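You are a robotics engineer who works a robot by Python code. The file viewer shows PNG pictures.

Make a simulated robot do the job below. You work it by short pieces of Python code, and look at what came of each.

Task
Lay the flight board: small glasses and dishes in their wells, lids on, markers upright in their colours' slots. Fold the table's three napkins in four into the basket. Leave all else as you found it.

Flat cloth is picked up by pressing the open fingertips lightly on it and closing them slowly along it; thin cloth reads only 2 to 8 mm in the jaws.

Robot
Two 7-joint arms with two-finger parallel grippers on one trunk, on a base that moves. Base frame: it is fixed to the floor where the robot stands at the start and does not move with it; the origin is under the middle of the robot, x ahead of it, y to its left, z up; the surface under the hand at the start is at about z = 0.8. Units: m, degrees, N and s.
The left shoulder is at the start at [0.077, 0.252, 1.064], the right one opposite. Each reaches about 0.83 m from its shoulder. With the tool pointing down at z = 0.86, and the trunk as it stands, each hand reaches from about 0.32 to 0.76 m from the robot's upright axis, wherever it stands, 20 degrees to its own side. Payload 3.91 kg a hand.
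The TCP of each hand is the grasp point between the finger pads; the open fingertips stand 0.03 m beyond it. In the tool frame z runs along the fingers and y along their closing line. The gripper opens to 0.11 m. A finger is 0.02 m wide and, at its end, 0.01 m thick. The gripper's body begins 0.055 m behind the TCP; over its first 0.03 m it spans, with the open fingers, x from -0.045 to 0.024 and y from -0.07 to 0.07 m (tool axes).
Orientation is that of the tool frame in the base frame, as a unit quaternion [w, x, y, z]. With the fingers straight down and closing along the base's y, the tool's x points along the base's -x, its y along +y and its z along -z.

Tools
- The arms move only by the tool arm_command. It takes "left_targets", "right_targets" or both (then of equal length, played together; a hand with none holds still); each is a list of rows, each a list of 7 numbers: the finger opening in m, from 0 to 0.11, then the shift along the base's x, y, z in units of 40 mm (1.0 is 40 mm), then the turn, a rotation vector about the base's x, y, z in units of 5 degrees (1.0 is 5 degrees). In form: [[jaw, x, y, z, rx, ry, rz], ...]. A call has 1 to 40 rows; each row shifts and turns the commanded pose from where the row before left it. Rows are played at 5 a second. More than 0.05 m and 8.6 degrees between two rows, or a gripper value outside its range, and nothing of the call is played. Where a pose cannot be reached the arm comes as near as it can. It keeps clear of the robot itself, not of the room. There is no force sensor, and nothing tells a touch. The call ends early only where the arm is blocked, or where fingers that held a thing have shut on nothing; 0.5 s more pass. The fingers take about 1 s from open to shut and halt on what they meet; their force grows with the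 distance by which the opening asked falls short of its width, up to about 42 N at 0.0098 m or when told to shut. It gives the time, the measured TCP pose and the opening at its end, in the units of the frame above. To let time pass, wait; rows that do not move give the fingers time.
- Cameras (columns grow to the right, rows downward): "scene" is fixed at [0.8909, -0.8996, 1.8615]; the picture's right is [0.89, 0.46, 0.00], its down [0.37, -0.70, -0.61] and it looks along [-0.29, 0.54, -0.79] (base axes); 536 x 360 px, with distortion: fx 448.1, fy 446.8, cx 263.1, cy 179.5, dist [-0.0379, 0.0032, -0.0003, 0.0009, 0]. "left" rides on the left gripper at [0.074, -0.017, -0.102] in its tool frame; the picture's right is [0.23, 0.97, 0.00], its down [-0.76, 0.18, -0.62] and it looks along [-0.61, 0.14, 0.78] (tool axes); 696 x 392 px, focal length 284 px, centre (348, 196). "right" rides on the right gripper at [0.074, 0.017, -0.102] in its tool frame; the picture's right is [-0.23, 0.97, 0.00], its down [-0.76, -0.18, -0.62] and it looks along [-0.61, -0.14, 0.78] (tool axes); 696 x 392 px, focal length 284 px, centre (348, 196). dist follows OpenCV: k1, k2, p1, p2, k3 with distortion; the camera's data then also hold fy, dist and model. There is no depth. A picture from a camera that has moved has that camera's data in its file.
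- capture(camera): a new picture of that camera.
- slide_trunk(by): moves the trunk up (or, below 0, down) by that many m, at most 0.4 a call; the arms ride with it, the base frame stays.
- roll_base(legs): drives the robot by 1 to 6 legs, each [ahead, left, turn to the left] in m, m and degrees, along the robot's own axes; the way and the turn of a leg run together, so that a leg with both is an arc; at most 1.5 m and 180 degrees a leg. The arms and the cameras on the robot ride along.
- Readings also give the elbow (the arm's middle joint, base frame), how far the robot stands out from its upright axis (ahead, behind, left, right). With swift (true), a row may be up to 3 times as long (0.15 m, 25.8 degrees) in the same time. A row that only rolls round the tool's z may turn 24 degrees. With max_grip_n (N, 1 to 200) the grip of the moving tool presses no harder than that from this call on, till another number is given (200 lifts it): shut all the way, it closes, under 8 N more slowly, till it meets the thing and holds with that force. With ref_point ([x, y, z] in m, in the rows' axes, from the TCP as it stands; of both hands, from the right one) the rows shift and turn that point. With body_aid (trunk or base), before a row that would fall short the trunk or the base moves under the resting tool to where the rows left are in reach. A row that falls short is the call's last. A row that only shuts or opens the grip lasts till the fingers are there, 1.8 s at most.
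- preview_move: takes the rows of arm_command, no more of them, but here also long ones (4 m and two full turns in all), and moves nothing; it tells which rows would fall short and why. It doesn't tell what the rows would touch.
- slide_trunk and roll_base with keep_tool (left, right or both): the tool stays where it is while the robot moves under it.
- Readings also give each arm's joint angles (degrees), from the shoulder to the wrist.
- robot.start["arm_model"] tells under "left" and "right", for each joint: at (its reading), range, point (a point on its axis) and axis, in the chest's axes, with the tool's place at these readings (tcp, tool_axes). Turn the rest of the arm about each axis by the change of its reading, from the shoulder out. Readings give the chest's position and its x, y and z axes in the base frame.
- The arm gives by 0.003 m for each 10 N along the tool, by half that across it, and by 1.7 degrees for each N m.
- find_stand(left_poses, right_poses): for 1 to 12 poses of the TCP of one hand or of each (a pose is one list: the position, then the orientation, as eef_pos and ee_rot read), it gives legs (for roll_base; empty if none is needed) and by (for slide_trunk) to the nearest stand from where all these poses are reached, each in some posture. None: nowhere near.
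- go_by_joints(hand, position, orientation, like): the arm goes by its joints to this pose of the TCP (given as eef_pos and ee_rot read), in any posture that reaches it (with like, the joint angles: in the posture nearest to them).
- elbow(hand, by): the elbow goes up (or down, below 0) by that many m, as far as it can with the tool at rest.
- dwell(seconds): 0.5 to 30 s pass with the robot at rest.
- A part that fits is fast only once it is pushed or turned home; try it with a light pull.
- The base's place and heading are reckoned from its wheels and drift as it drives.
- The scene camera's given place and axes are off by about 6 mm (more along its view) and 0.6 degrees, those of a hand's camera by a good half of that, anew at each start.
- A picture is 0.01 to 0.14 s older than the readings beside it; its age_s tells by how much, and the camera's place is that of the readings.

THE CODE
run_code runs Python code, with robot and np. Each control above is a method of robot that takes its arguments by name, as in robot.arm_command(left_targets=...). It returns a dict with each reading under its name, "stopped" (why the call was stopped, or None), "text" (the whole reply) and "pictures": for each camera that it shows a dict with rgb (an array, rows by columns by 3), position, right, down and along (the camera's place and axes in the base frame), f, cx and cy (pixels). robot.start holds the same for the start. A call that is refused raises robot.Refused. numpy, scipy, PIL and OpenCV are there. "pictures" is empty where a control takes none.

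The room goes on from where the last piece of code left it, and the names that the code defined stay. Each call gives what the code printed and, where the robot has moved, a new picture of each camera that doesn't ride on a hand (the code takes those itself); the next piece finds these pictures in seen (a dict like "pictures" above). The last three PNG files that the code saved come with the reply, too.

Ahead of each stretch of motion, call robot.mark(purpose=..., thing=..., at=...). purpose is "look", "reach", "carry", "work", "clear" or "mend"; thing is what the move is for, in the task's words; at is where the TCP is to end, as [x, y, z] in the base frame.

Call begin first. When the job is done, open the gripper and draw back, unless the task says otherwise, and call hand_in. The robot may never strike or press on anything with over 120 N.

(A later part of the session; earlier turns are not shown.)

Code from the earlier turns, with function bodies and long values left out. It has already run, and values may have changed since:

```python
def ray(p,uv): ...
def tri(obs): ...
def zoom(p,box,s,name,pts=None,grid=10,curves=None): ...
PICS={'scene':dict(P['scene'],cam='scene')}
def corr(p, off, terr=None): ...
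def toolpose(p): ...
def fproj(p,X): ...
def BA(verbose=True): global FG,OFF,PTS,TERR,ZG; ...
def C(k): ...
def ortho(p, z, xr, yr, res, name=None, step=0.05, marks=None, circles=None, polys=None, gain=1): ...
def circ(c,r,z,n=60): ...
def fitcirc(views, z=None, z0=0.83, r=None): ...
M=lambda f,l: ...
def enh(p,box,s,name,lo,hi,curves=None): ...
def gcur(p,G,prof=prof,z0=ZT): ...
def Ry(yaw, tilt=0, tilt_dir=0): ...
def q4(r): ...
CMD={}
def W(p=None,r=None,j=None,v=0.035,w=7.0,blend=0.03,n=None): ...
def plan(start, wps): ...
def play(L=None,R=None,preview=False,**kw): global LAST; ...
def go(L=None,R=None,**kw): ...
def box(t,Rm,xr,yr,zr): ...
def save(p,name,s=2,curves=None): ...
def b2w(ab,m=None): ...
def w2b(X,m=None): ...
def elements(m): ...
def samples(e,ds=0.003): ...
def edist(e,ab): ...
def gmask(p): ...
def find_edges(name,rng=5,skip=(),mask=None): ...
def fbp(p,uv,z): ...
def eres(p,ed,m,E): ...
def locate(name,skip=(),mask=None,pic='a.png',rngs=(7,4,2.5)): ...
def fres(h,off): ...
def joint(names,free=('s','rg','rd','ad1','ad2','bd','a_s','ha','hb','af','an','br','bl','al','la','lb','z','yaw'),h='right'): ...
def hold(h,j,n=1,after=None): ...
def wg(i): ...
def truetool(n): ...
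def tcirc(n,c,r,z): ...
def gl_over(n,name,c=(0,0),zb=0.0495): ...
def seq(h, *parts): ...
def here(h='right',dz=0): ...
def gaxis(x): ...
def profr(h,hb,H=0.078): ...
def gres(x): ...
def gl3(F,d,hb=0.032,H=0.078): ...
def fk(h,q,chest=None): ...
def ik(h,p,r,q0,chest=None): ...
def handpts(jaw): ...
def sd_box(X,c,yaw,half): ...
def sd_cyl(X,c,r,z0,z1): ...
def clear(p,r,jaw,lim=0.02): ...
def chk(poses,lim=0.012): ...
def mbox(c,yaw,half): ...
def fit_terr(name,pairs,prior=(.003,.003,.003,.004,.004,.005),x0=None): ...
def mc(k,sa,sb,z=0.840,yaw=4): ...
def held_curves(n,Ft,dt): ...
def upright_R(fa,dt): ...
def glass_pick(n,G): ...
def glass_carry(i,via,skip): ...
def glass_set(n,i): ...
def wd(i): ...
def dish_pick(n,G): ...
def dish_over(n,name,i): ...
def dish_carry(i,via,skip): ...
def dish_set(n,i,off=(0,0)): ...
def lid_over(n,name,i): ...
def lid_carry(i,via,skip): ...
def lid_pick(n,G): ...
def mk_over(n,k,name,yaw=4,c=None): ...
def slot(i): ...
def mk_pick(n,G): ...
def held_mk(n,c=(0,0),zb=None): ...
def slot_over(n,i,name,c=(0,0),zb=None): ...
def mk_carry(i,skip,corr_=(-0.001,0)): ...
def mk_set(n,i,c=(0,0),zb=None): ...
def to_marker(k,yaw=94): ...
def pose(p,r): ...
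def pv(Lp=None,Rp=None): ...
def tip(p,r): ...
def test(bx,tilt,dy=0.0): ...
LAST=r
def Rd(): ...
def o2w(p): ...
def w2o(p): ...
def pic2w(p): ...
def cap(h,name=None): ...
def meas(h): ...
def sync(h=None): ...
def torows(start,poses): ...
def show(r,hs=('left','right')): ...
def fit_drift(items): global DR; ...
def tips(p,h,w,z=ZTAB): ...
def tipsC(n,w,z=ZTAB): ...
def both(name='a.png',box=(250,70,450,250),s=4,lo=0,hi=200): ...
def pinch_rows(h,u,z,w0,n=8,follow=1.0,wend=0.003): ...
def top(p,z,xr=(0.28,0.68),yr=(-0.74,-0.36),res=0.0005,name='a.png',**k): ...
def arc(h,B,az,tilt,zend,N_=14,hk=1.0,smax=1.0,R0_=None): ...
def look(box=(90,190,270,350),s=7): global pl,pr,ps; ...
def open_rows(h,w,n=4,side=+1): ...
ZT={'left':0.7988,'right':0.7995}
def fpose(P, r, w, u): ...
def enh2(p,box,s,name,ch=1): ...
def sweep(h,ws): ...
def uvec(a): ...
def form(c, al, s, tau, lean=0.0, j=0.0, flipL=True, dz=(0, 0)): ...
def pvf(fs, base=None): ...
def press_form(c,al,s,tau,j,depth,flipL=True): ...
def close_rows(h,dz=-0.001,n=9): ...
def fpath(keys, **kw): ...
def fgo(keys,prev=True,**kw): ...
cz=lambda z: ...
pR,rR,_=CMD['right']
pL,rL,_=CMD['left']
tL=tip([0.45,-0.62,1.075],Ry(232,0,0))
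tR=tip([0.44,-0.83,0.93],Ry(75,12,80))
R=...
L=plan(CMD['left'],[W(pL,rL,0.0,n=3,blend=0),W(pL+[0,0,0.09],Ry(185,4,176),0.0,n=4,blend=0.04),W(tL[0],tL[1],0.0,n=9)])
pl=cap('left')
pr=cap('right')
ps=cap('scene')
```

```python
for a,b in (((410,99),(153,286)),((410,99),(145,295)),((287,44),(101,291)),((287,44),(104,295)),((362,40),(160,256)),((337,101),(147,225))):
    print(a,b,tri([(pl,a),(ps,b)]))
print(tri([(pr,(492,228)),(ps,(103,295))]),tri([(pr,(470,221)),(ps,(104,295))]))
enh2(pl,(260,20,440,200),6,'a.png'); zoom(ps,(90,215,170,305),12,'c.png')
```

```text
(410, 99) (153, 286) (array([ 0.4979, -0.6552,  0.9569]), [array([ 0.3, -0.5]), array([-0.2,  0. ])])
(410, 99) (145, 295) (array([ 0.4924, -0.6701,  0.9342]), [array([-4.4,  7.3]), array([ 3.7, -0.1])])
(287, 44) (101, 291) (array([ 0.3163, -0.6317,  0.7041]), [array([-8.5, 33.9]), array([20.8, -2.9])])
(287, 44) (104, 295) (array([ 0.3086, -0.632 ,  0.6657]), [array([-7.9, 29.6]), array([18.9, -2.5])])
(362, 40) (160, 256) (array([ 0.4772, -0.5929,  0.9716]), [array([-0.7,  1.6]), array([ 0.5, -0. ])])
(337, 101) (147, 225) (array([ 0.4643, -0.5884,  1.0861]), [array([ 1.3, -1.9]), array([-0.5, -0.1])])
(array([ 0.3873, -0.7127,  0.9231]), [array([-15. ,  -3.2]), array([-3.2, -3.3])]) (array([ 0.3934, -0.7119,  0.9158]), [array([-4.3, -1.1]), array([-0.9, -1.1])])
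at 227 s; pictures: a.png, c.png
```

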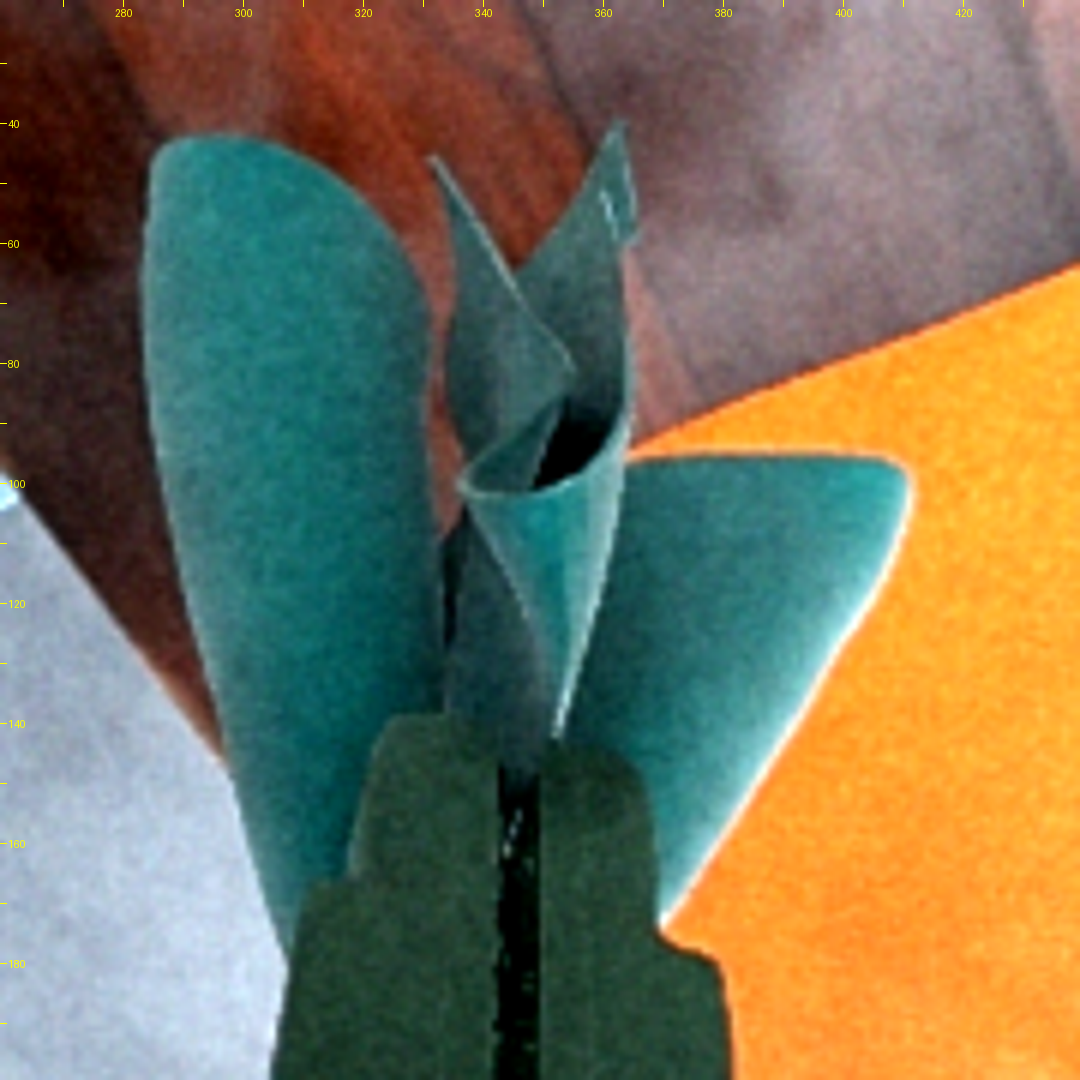

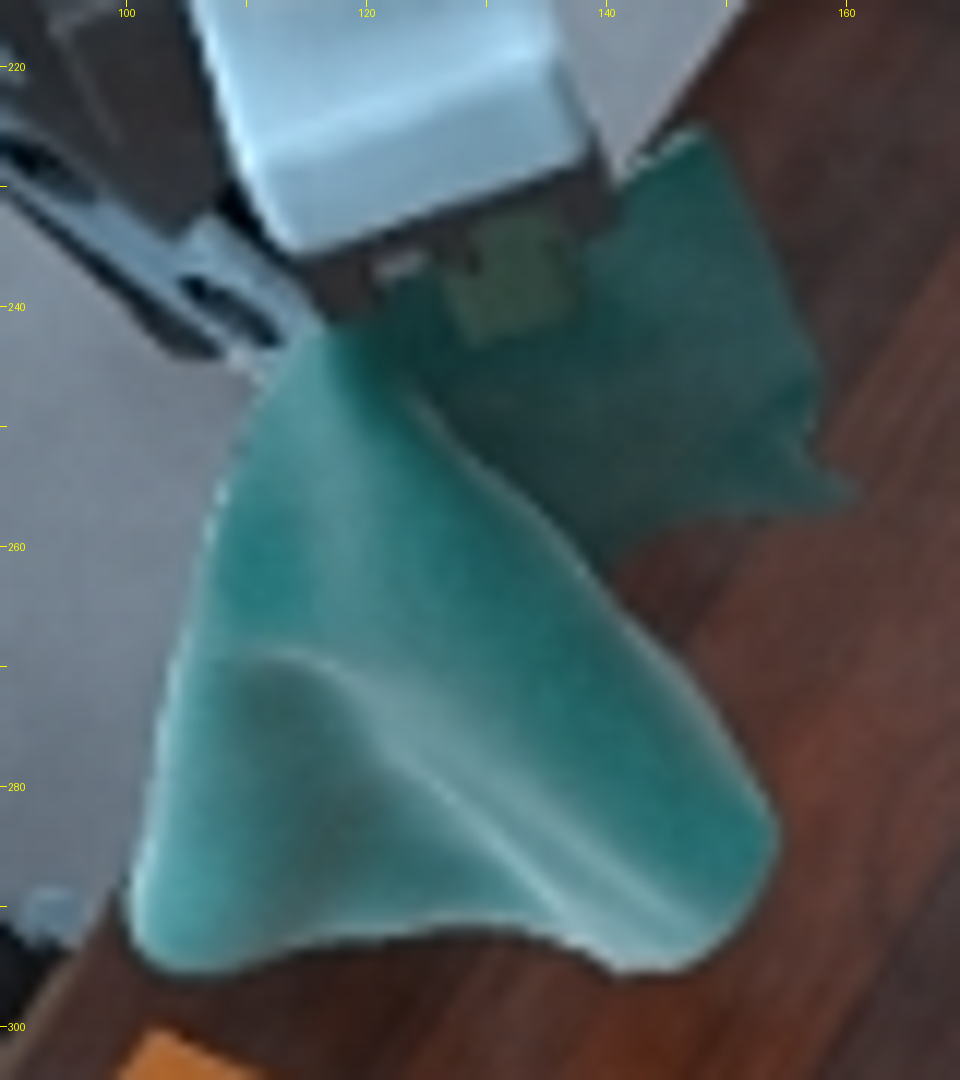

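```python
ks=[([0.44,-0.635,1.03],234,3),([0.468,-0.585,0.95],237,4),([0.515,-0.50,0.865],240,5),([0.553,-0.432,0.822],241,4)]
L=plan(CMD['left'],[W(*tip(p,Ry(y)),0.0,n=n,blend=0.03) for p,y,n in ks]); chk(L)
robot.mark(purpose='mend',thing='teal napkin',at=[float(x) for x in L[-1][0]])
r=play(L,None,preview=True)
if 'every row' in r['text']:
    r=play(L,None)
    pl=cap('left');pr=cap('right');ps=cap('scene')
    save(pl,'a.png');save(pr,'b.png');top(ps,0.7985,(0.30,0.66),(-0.76,-0.36),0.0004,'c.png')
```

```text
clearances mm {}
every row is in reach
left pos [ 0.5523 -0.4321  0.8522] err mm [-0.7 -0.1  0.2] rot err [-0.  -0.2  0.1] grip 0.0016 q [138.1, 25.7, -114.6, 97.9, -77.7, 71.0, 127.9] elbow [0.412, -0.1859, 1.135]
t 230.8 stopped None trunk [-0.325, 0.189]
at 231 s; pictures: scene, a.png, b.png, c.png
```

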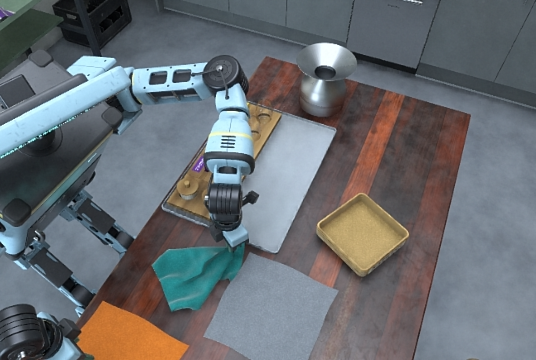

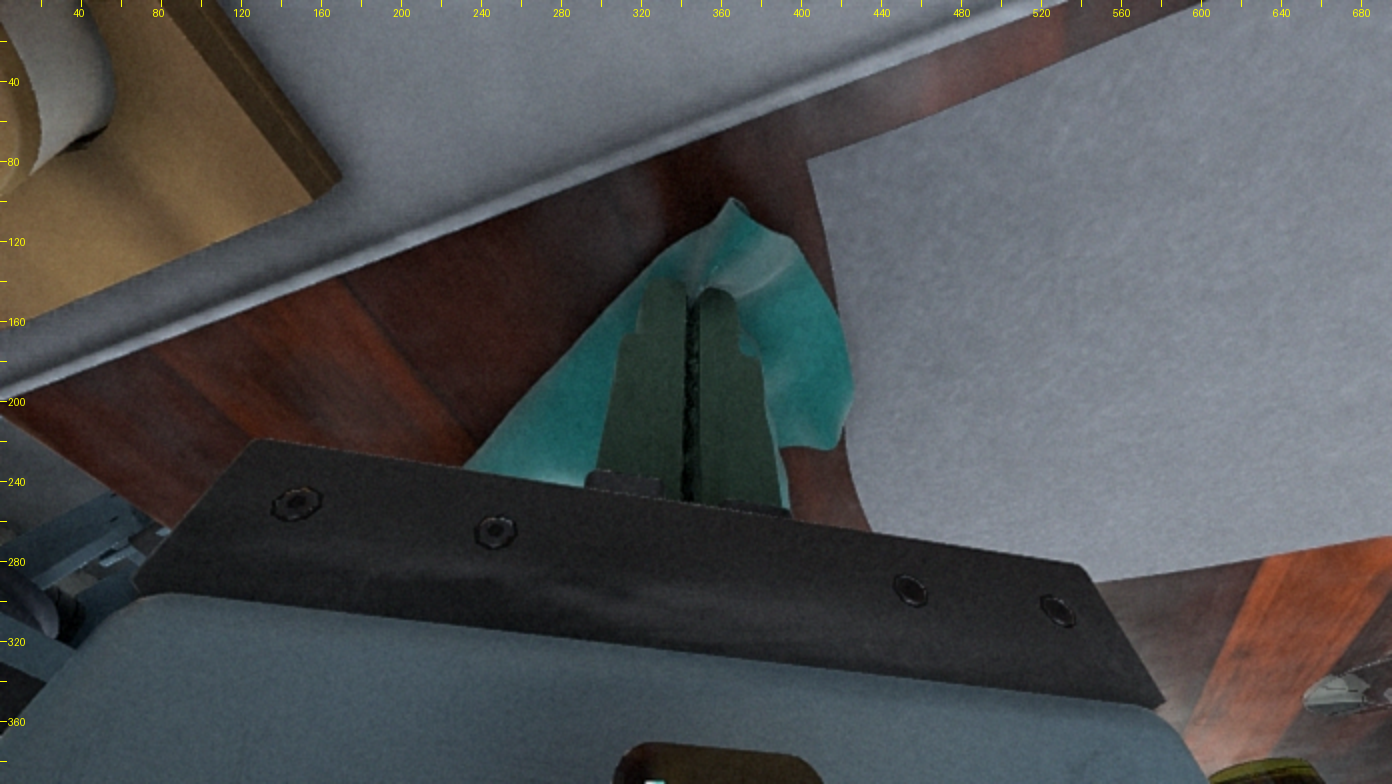

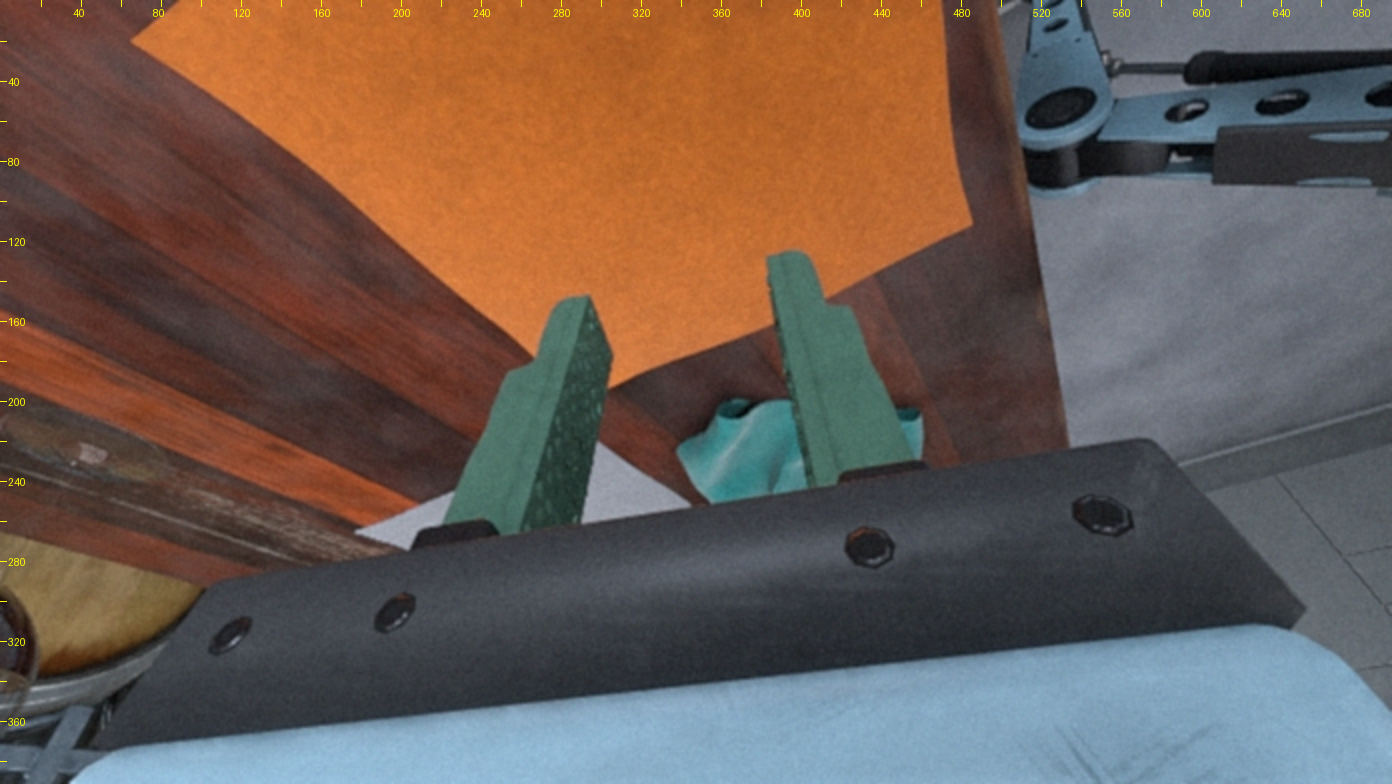

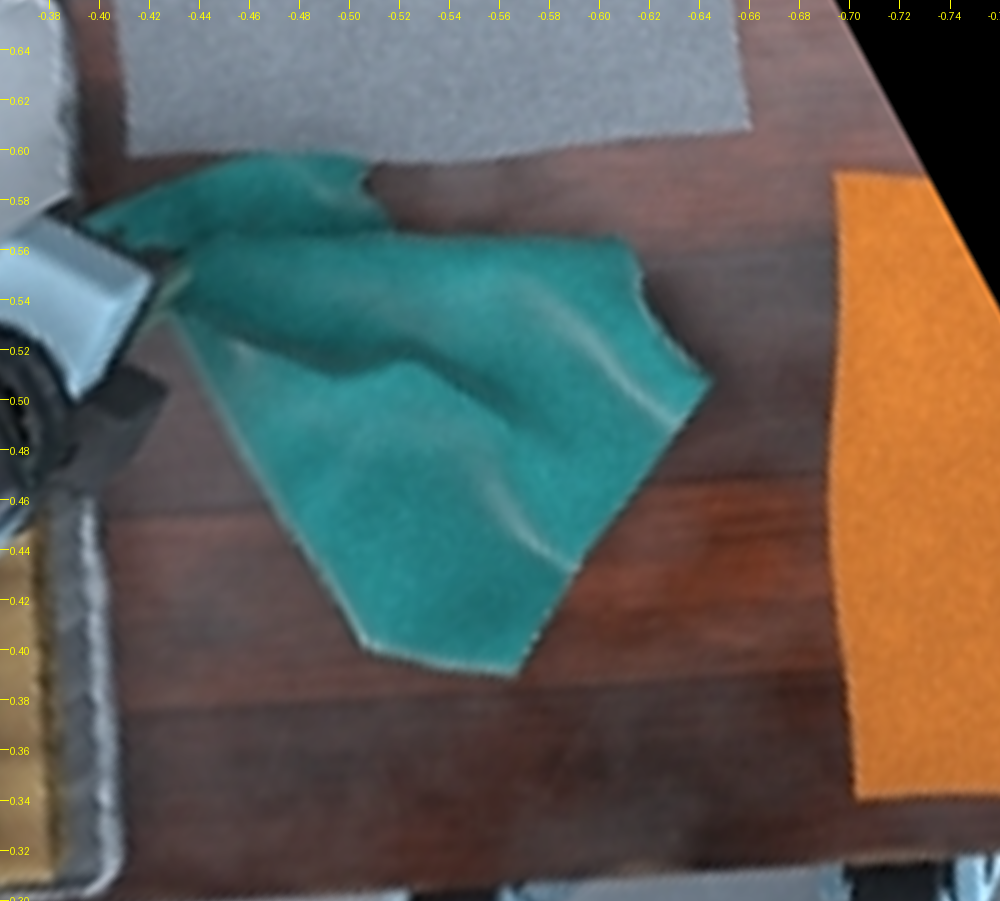

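```python
tR=tip([0.44,-0.625,0.865],Ry(57))
robot.mark(purpose='mend',thing='teal napkin',at=[0.445,-0.59,0.829])
r=go(None,[W(tR[0],tR[1],0.044,n=7)])
pl=cap('left');pr=cap('right');ps=cap('scene')
save(pr,'a.png');top(pr,0.800,(0.34,0.62),(-0.70,-0.42),0.0003,'b.png')
```

```text
right pos [ 0.4381 -0.6245  0.8941] err mm [-1.9  0.5 -0.9] rot err [-0.3 -0.2 -0. ] grip 0.0428 q [125.9, 28.6, -89.8, 119.7, 93.6, -90.4, 34.3] elbow [0.42, -0.9429, 1.0822]
t 232.6 stopped None trunk [-0.325, 0.189]
at 233 s; pictures: scene, a.png, b.png
```

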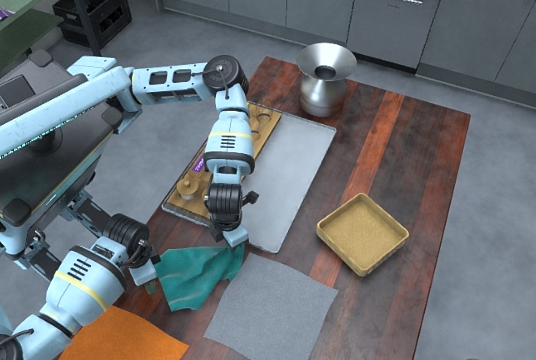

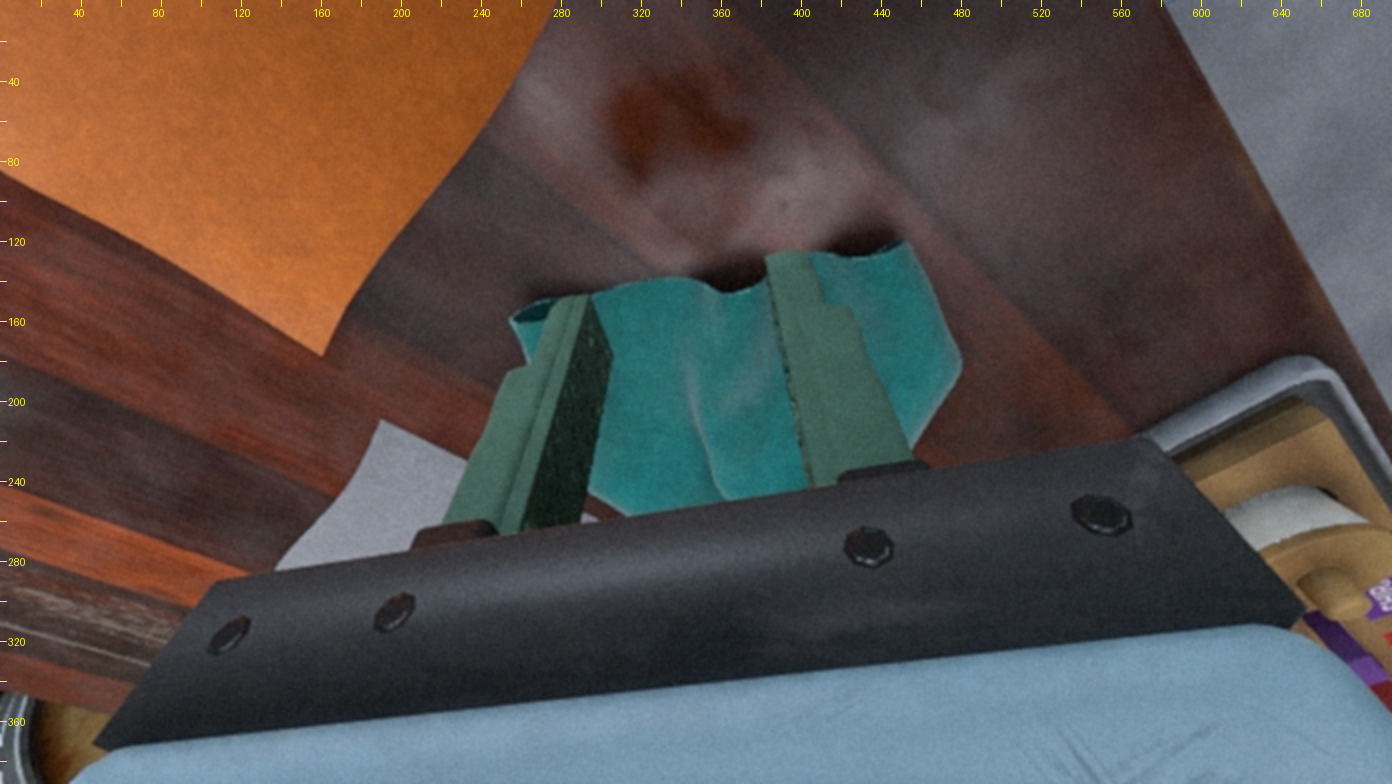

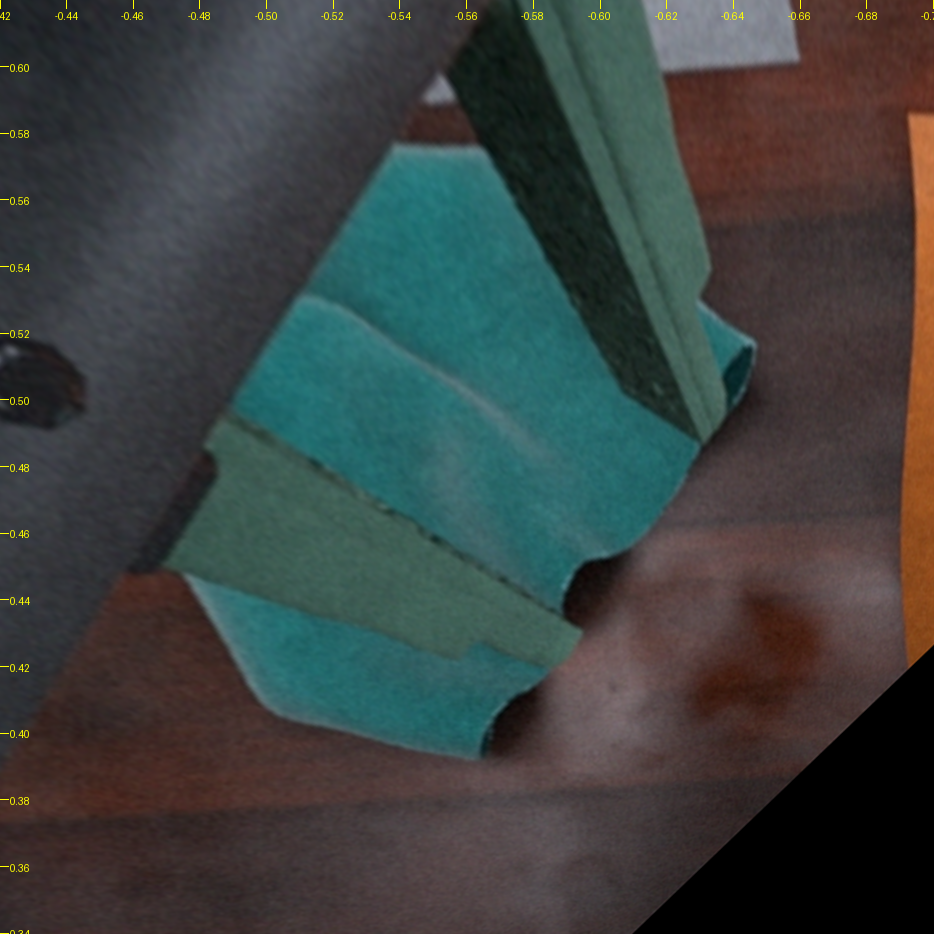

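```python
enh2(pr,(240,100,490,270),5,'a.png')
A_=np.array([0.39,-0.567]);B_=np.array([0.507,-0.644]); e_=(B_-A_)/np.linalg.norm(B_-A_); nn=np.array([e_[1],-e_[0],0])
def onplane(p,uv):
    v=ray(p,uv)[0]; o=np.array(p['position']); t=((np.r_[A_,0]-o)@nn)/(v@nn); X=o+v*t
    return X
pts=[(452,119),(442,125),(428,128),(415,127),(405,125),(395,127),(382,137),(373,144),(361,146),(352,143),(344,139),(334,138),(315,140),(297,146),(275,149),(262,153),(255,159)]
X=np.array([onplane(pr,u) for u in pts]); sl=np.r_[0,np.cumsum(np.linalg.norm(np.diff(X,axis=0),axis=1))]
for u,x,s in zip(pts,X,sl): print(u,x.round(4),round(s*1000))
print(pr['name'])
```

```text
(452, 119) [ 0.3919 -0.5682  0.8065] 0
(442, 125) [ 0.3985 -0.5726  0.8122] 10
(428, 128) [ 0.4062 -0.5777  0.8125] 19
(415, 127) [ 0.4126 -0.5819  0.8073] 28
(405, 125) [ 0.4176 -0.5852  0.8012] 37
(395, 127) [ 0.4235 -0.589   0.8012] 44
(382, 137) [ 0.432  -0.5947  0.8122] 59
(373, 144) [ 0.4376 -0.5983  0.8194] 69
(361, 146) [ 0.4444 -0.6028  0.8189] 77
(352, 143) [ 0.4496 -0.6062  0.8121] 86
(344, 139) [ 0.4545 -0.6095  0.8037] 96
(334, 138) [ 0.461  -0.6137  0.7988] 105
(315, 140) [ 0.4735 -0.622   0.7956] 121
(297, 146) [ 0.485  -0.6295  0.7995] 135
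(275, 149) [ 0.5002 -0.6395  0.7969] 153
(262, 153) [ 0.5087 -0.6451  0.7992] 164
(255, 159) [ 0.5117 -0.6471  0.8067] 172
r123
at 233 s; pictures: a.png
```

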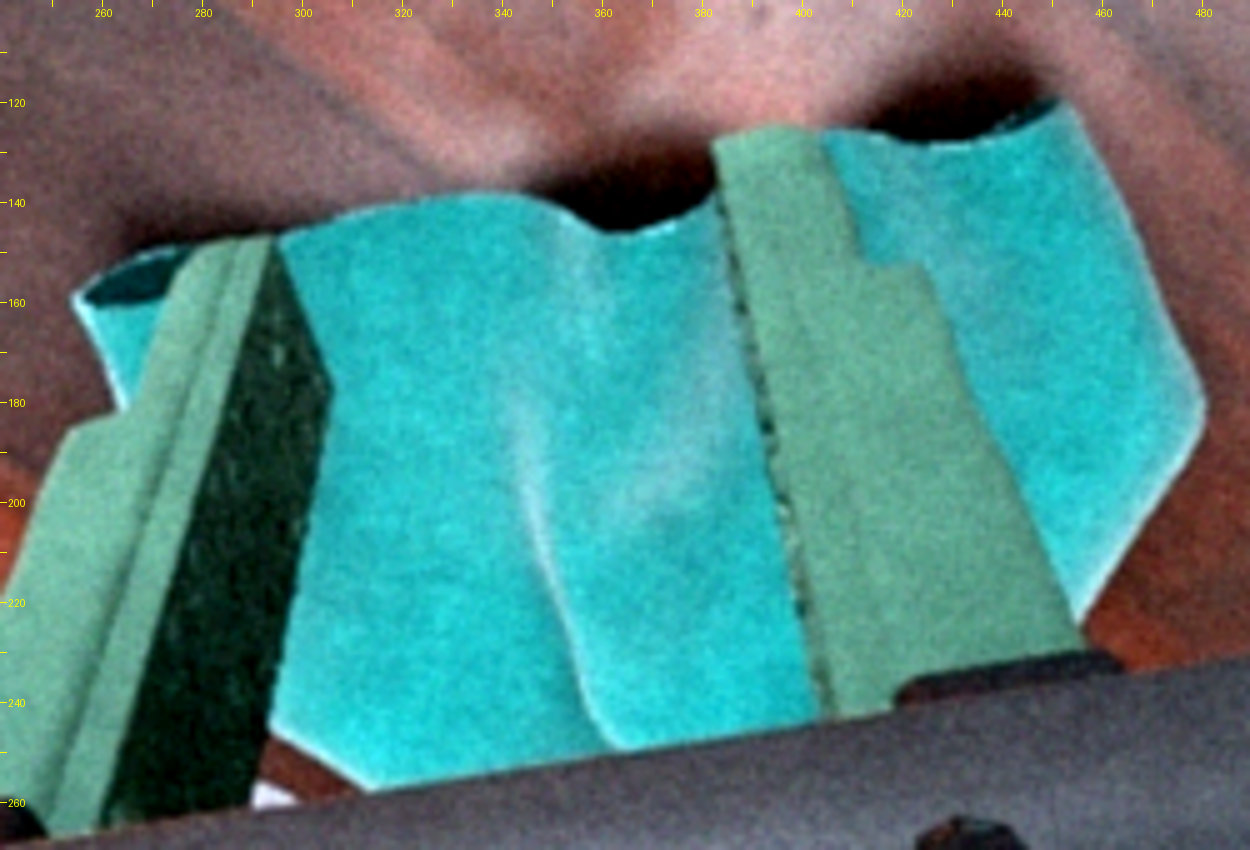

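```python
Q=np.array([0.4493,-0.5928]); rq=Ry(56.6)
pq,_=tip([Q[0],Q[1],ZT['right']-0.001],rq)
R=plan(CMD['right'],[W(pq+[0,0,0.03],rq,0.044,n=3,blend=0.012),W(pq+[0,0,0.006],n=2,blend=0.003),W(pq,n=2)])
r=play(None,R)
pr=cap('right'); zoom(pr,(200,60,500,260),4,'a.png')
def close_rows(h,dz=-0.001,n=8,d=None):
    # closes slowly; a slight steady sink keeps the rows at their normal pace
    p0,r0,w0=CMD[h]
    return [(p0+[0,0,dz*min(1,k/2)]+np.array([0,0,0.0003*(k%2)]),r0,w0*max(0,1-k/n)) for k in range(1,n+3)]
```

```text
right pos [ 0.4485 -0.5923  0.829 ] err mm [-0.8  0.5  0.5] rot err [-0.  -0.2 -0. ] grip 0.0428 q [119.2, 22.7, -94.5, 113.8, 85.0, -86.1, 35.0] elbow [0.4321, -0.9109, 1.043]
t 234.2 stopped None trunk [-0.325, 0.189]
at 234 s; pictures: scene, a.png
```

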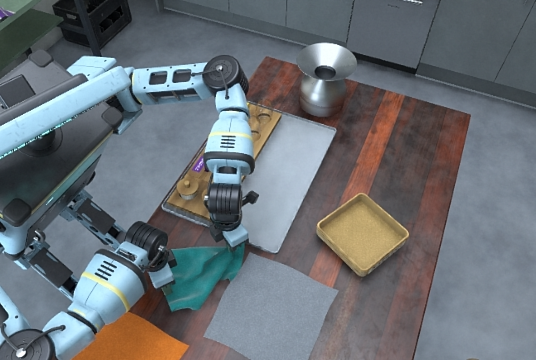

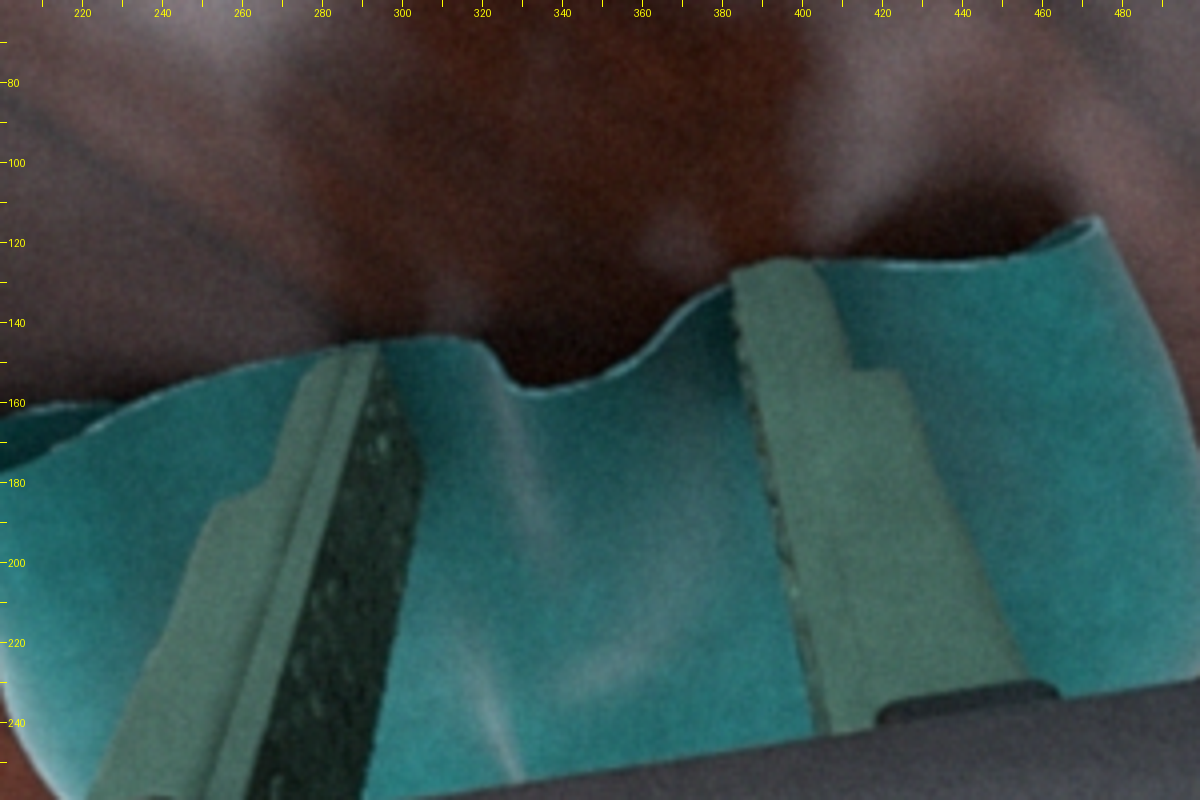

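```python
def close_rows(h,dz=-0.001,n=8):
    p0,r0,w0=CMD[h]
    return [(p0+[0,0,dz*k/(n+2)],r0,w0*max(0,1-k/n)) for k in range(1,n+3)]
r=play(None,close_rows('right',-0.001,6))
pr=cap('right'); zoom(pr,(200,60,500,260),4,'a.png')
if r['right_grip_width']>0.0008:
    c0=(CMD['left'][0]+CMD['right'][0])/2
    r=fgo([(form([c0[0],c0[1],0.86],60,0.195,0),3,0.02),(form([0.53,-0.535,0.965],70,0.195,0),6,0)])
    pl=cap('left');pr=cap('right');ps=cap('scene')
    both('b.png',(230,0,470,200),3); zoom(ps,(120,190,280,350),7,'c.png')
```

```text
right pos [ 0.4487 -0.5922  0.8289] err mm [-0.6  0.6  1.4] rot err [ 0.2 -0.  -0.1] grip 0.0104 q [119.0, 22.9, -94.3, 113.8, 85.0, -85.9, 34.8] elbow [0.4312, -0.9121, 1.0421]
t 241.6 stopped None trunk [-0.325, 0.189]
clearances mm {}
clearances mm {}
every row is in reach
left pos [ 0.5621 -0.4438  0.995 ] err mm [-1.2 -0.4  0. ] rot err [ 0.  -0.3  0.1] grip 0.0016 q [149.8, 23.5, -107.7, 90.3, -64.9, 84.5, 131.5] elbow [0.393, -0.1992, 1.202]
right pos [ 0.495  -0.6266  0.9948] err mm [-1.6 -0.  -0.2] rot err [ 0.2 -0.   0.1] grip 0.0104 q [133.1, 26.3, -82.1, 104.3, 102.7, -99.6, 9.8] elbow [0.4189, -0.9309, 1.1261]
t 243.9 stopped None trunk [-0.325, 0.189]
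at 244 s; pictures: scene, a.png, b.png, c.png
```

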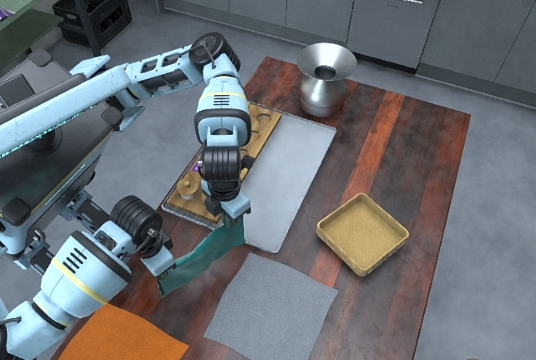

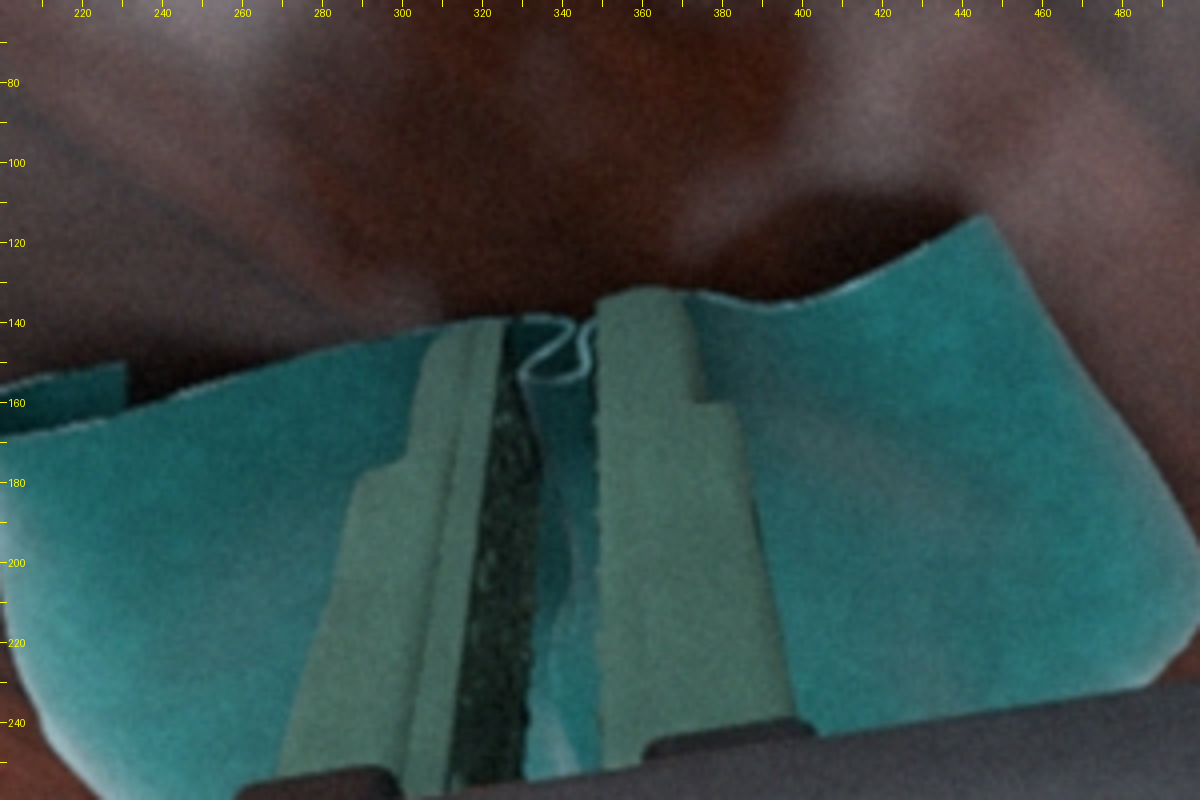

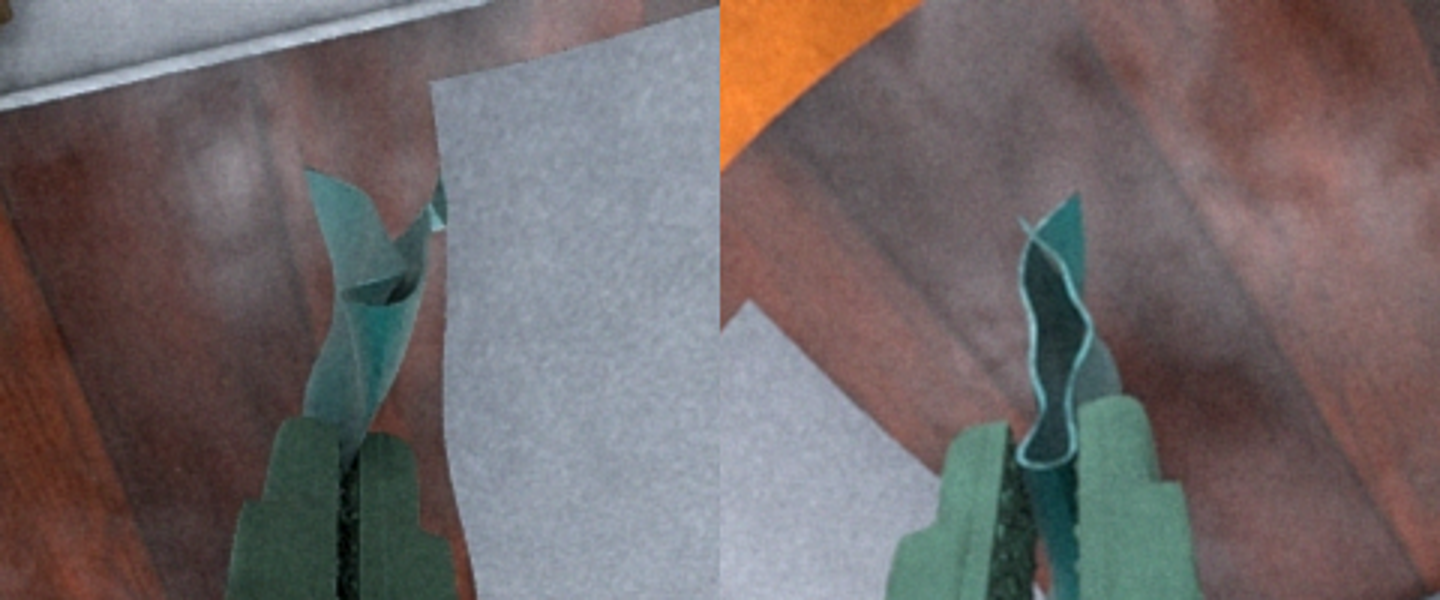

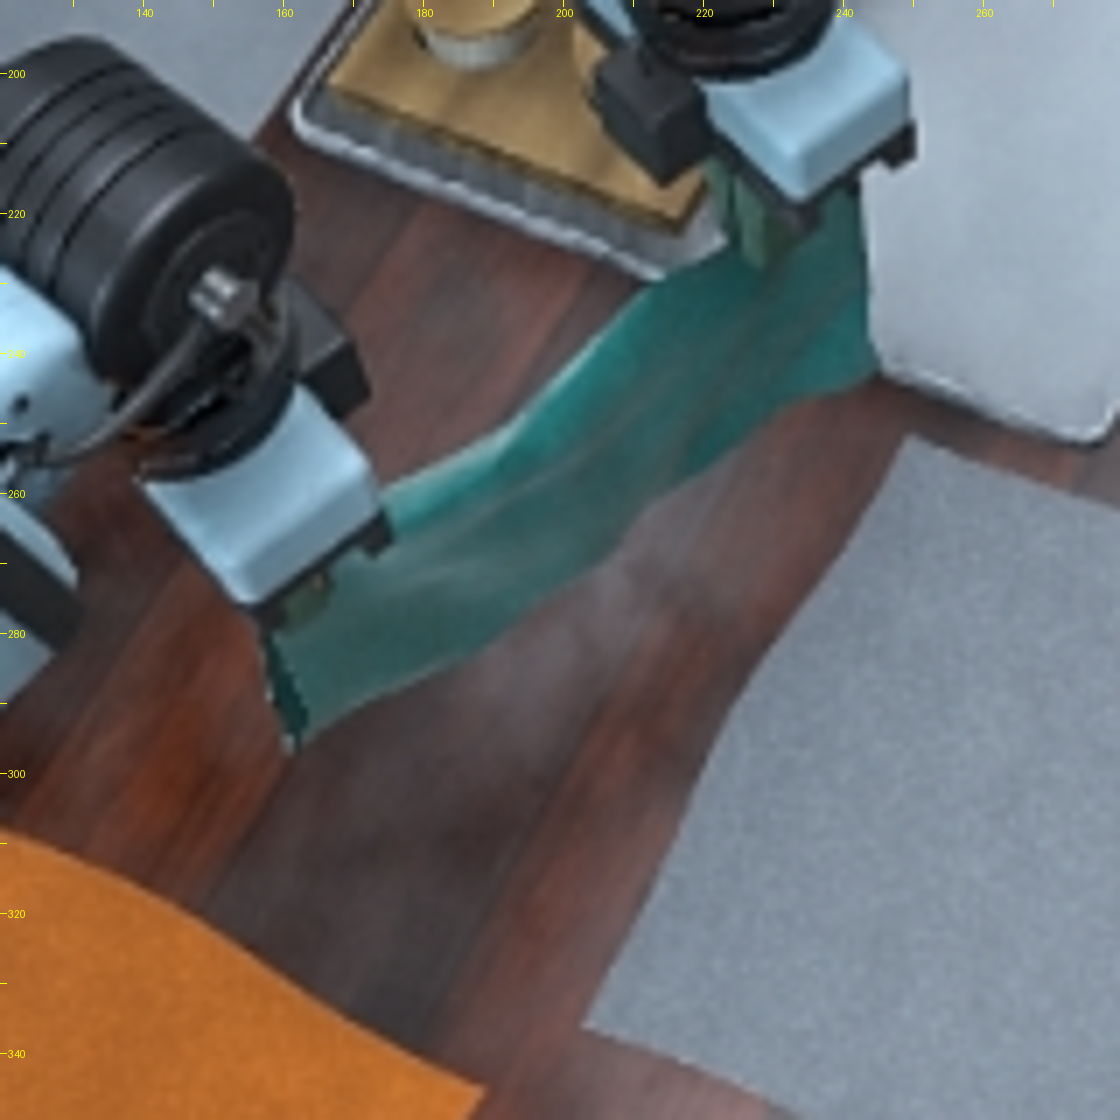

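```python
def laykeys(E,al,s,tau,zf,lean0=12,lean1=35,Xend=0.116,hend=0.013,first=6,flipL=True):
    b=uvec(al+90); E=np.array([E[0],E[1],zf])
    ks=[(-0.008,0.132,lean0,first),(0.010,0.101,lean0+(lean1-lean0)*0.2,2),(0.040,0.074,lean0+(lean1-lean0)*0.5,2),(0.075,0.043,lean0+(lean1-lean0)*0.8,2.5),(0.100,0.022,lean1,2),(Xend,hend,lean1,1.5)]
    return [(form(E+b*X+[0,0,H],al,s,tau,le,0.0,flipL),n,0.012) for X,H,le,n in ks]
ks=laykeys((0.566,-0.571),82,0.196,0,0.798)
robot.mark(purpose='work',thing='teal napkin, first fold laid down',at=[float(x) for x in ks[-1][0]['left'][0]])
r=fgo(ks)
pl=cap('left');pr=cap('right');ps=cap('scene')
zoom(pl,(100,0,600,280),2,'a.png');zoom(pr,(100,0,600,280),2,'b.png');top(ps,0.7985,(0.36,0.64),(-0.72,-0.38),0.0004,'c.png')
```

```text
clearances mm {}
clearances mm {}
every row is in reach
STOPPED t: 249.3
left_eef_pos: [0.475, -0.4641, 0.8668]
left_ee_rot: [0.226, 0.718, 0.627, 0.198]
left_grip_width: 0.0016
left_joint angles: [97.9, 32.8, -74.8, 135.9, -139.5, 102.9, 171.4]
left_elbow: [0.381, -0.15, 0.9481]
right_eef_pos: [0.4432, -0.6644, 0.8484]
right_ee_rot: [0.194, -0.629, 0.719, -0.221]
right_grip_width: 0.0104
right_joint angles: [122.0, 28.6, -102.6, 138.8, 50.3, -98.6, 28.8]
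right_elbow: [0.42, -0.9441, 1.0541]
left joints allow a turn about the tool's z of: [360.0, -20.0]
right joints allow a turn about the tool's z of: [160.0, -230.0]
trunk travel left (down, up): [-0.325, 0.189]
robot x, y, heading: [0.0353, -0.5591, 0.4]
stands out: [0.47, 0.31, 0.48, 0.45]
chest position: [0.0941, -0.5606, 1.0728]
chest axes: [[0.8459, 0.0062, -0.5333], [-0.0072, 1.0, 0.0002], [0.5333, 0.0037, 0.8459]]
stopped in row 16 (left hand): the arm was blocked; the commanded pose is now the measured one
left pos [ 0.4716 -0.4522  0.8668] err mm [23.9  3.2 31.2] rot err [0.1 0.  0. ] grip 0.0016 q [97.9, 32.8, -74.8, 135.9, -139.5, 102.9, 171.4] elbow [0.381, -0.15, 0.9481]
right pos [ 0.4389 -0.6524  0.8484] err mm [18.5 -2.9 12.8] rot err [0.2 0.8 0.1] grip 0.0104 q [122.0, 28.6, -102.6, 138.8, 50.3, -98.6, 28.8] elbow [0.42, -0.9441, 1.0541]
t 249.3 stopped stopped in row 16 (left hand): the arm was blocked; the commanded pose is now the measured one trunk [-0.325, 0.189]
at 249 s; pictures: scene, a.png, b.png, c.png
```

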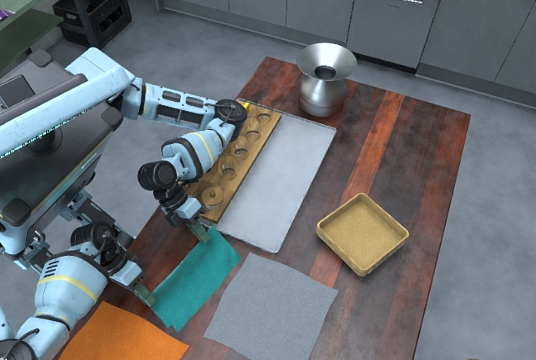

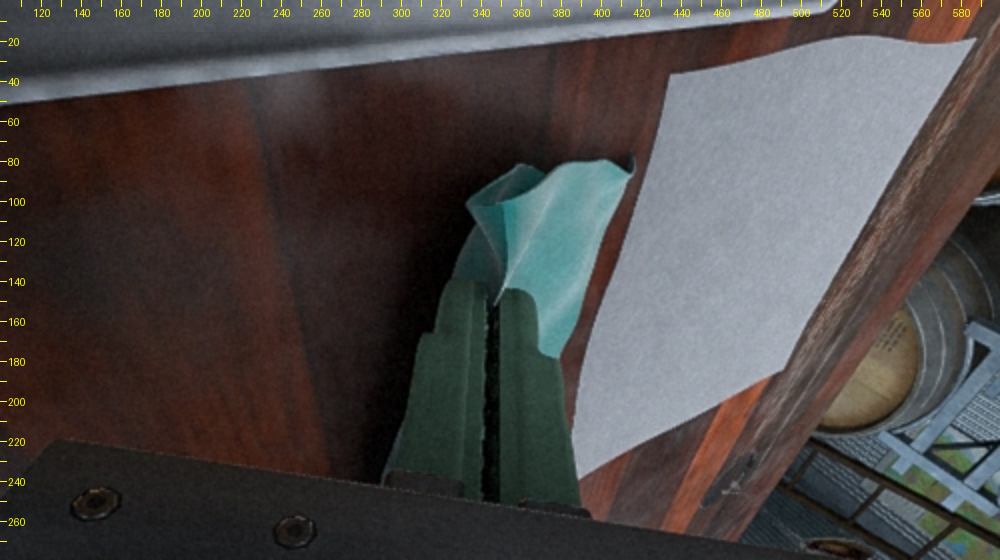

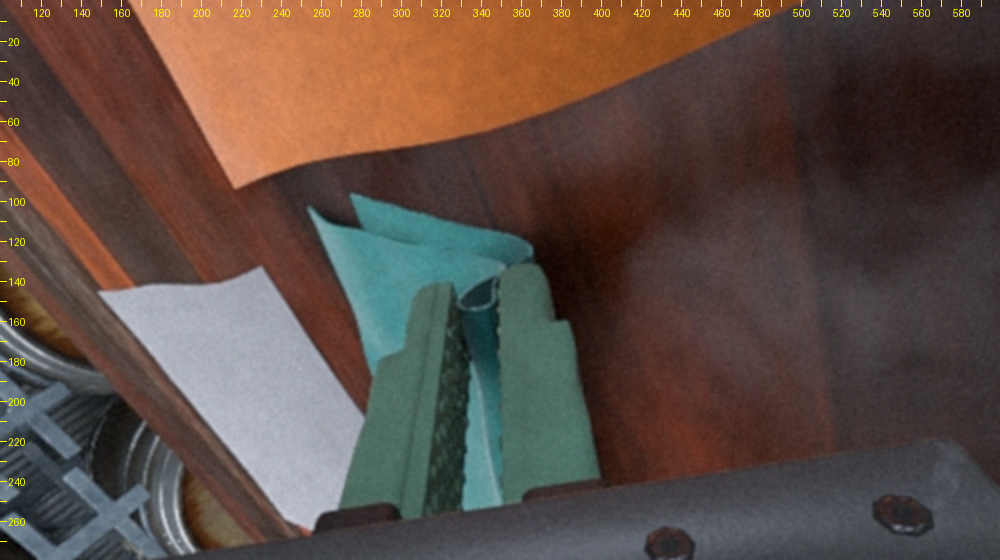

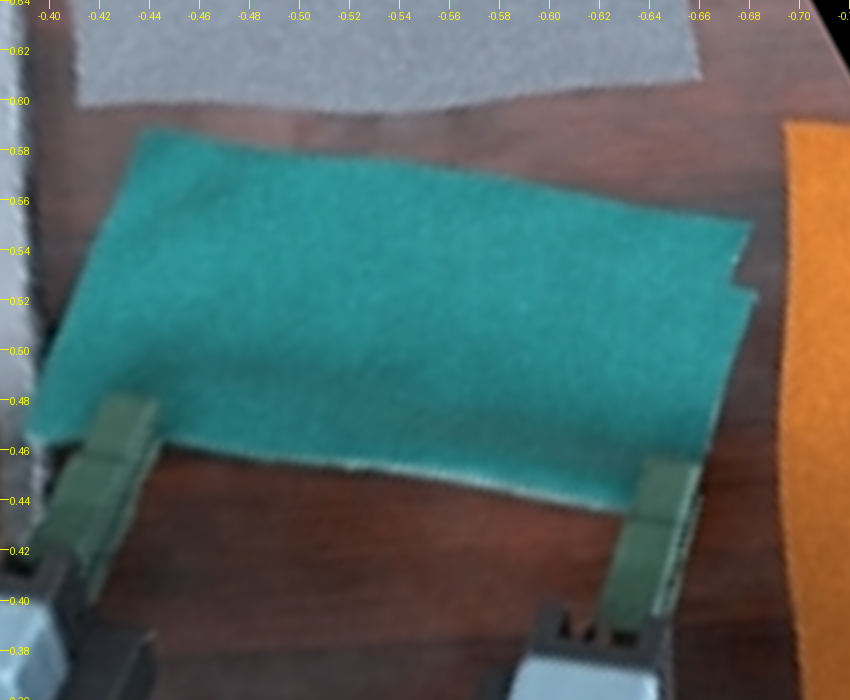

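```python
sync()
print(CMD['left'],CMD['right'])
names=[k for k in PICS if k.startswith('s')]; print(names[-8:])
prev=C(names[-3])
box=(150,85,290,230)
zoom(ps,box,7,'a.png'); zoom(prev,box,7,'b.png')
t_,R_,pts=fk('left',LAST['left_joint angles']); print(pts.round(3))
```

```text
[array([ 0.4716, -0.4522,  0.8668]), Rotation.from_matrix(array([[ 0.1387,  0.8113,  0.568 ],
                            [ 0.9903, -0.1142, -0.0788],
                            [ 0.0009,  0.5734, -0.8192]])), np.float64(0.0)] [array([ 0.4389, -0.6524,  0.8484]), Rotation.from_matrix(array([[-0.137 , -0.819 ,  0.5572],
                            [-0.9906,  0.1138, -0.0762],
                            [-0.001 , -0.5624, -0.8269]])), np.float64(0.0)]
['s109', 's112', 's115', 's118', 's121', 's124', 's129', 's134']
[[ 0.11  -0.378  1.062]
 [ 0.109 -0.308  1.062]
 [ 0.185 -0.254  1.028]
 [ 0.381 -0.151  0.948]
 [ 0.396 -0.25   0.967]
 [ 0.367 -0.45   1.022]
 [ 0.399 -0.454  0.977]]
at 249 s; pictures: a.png, b.png
```

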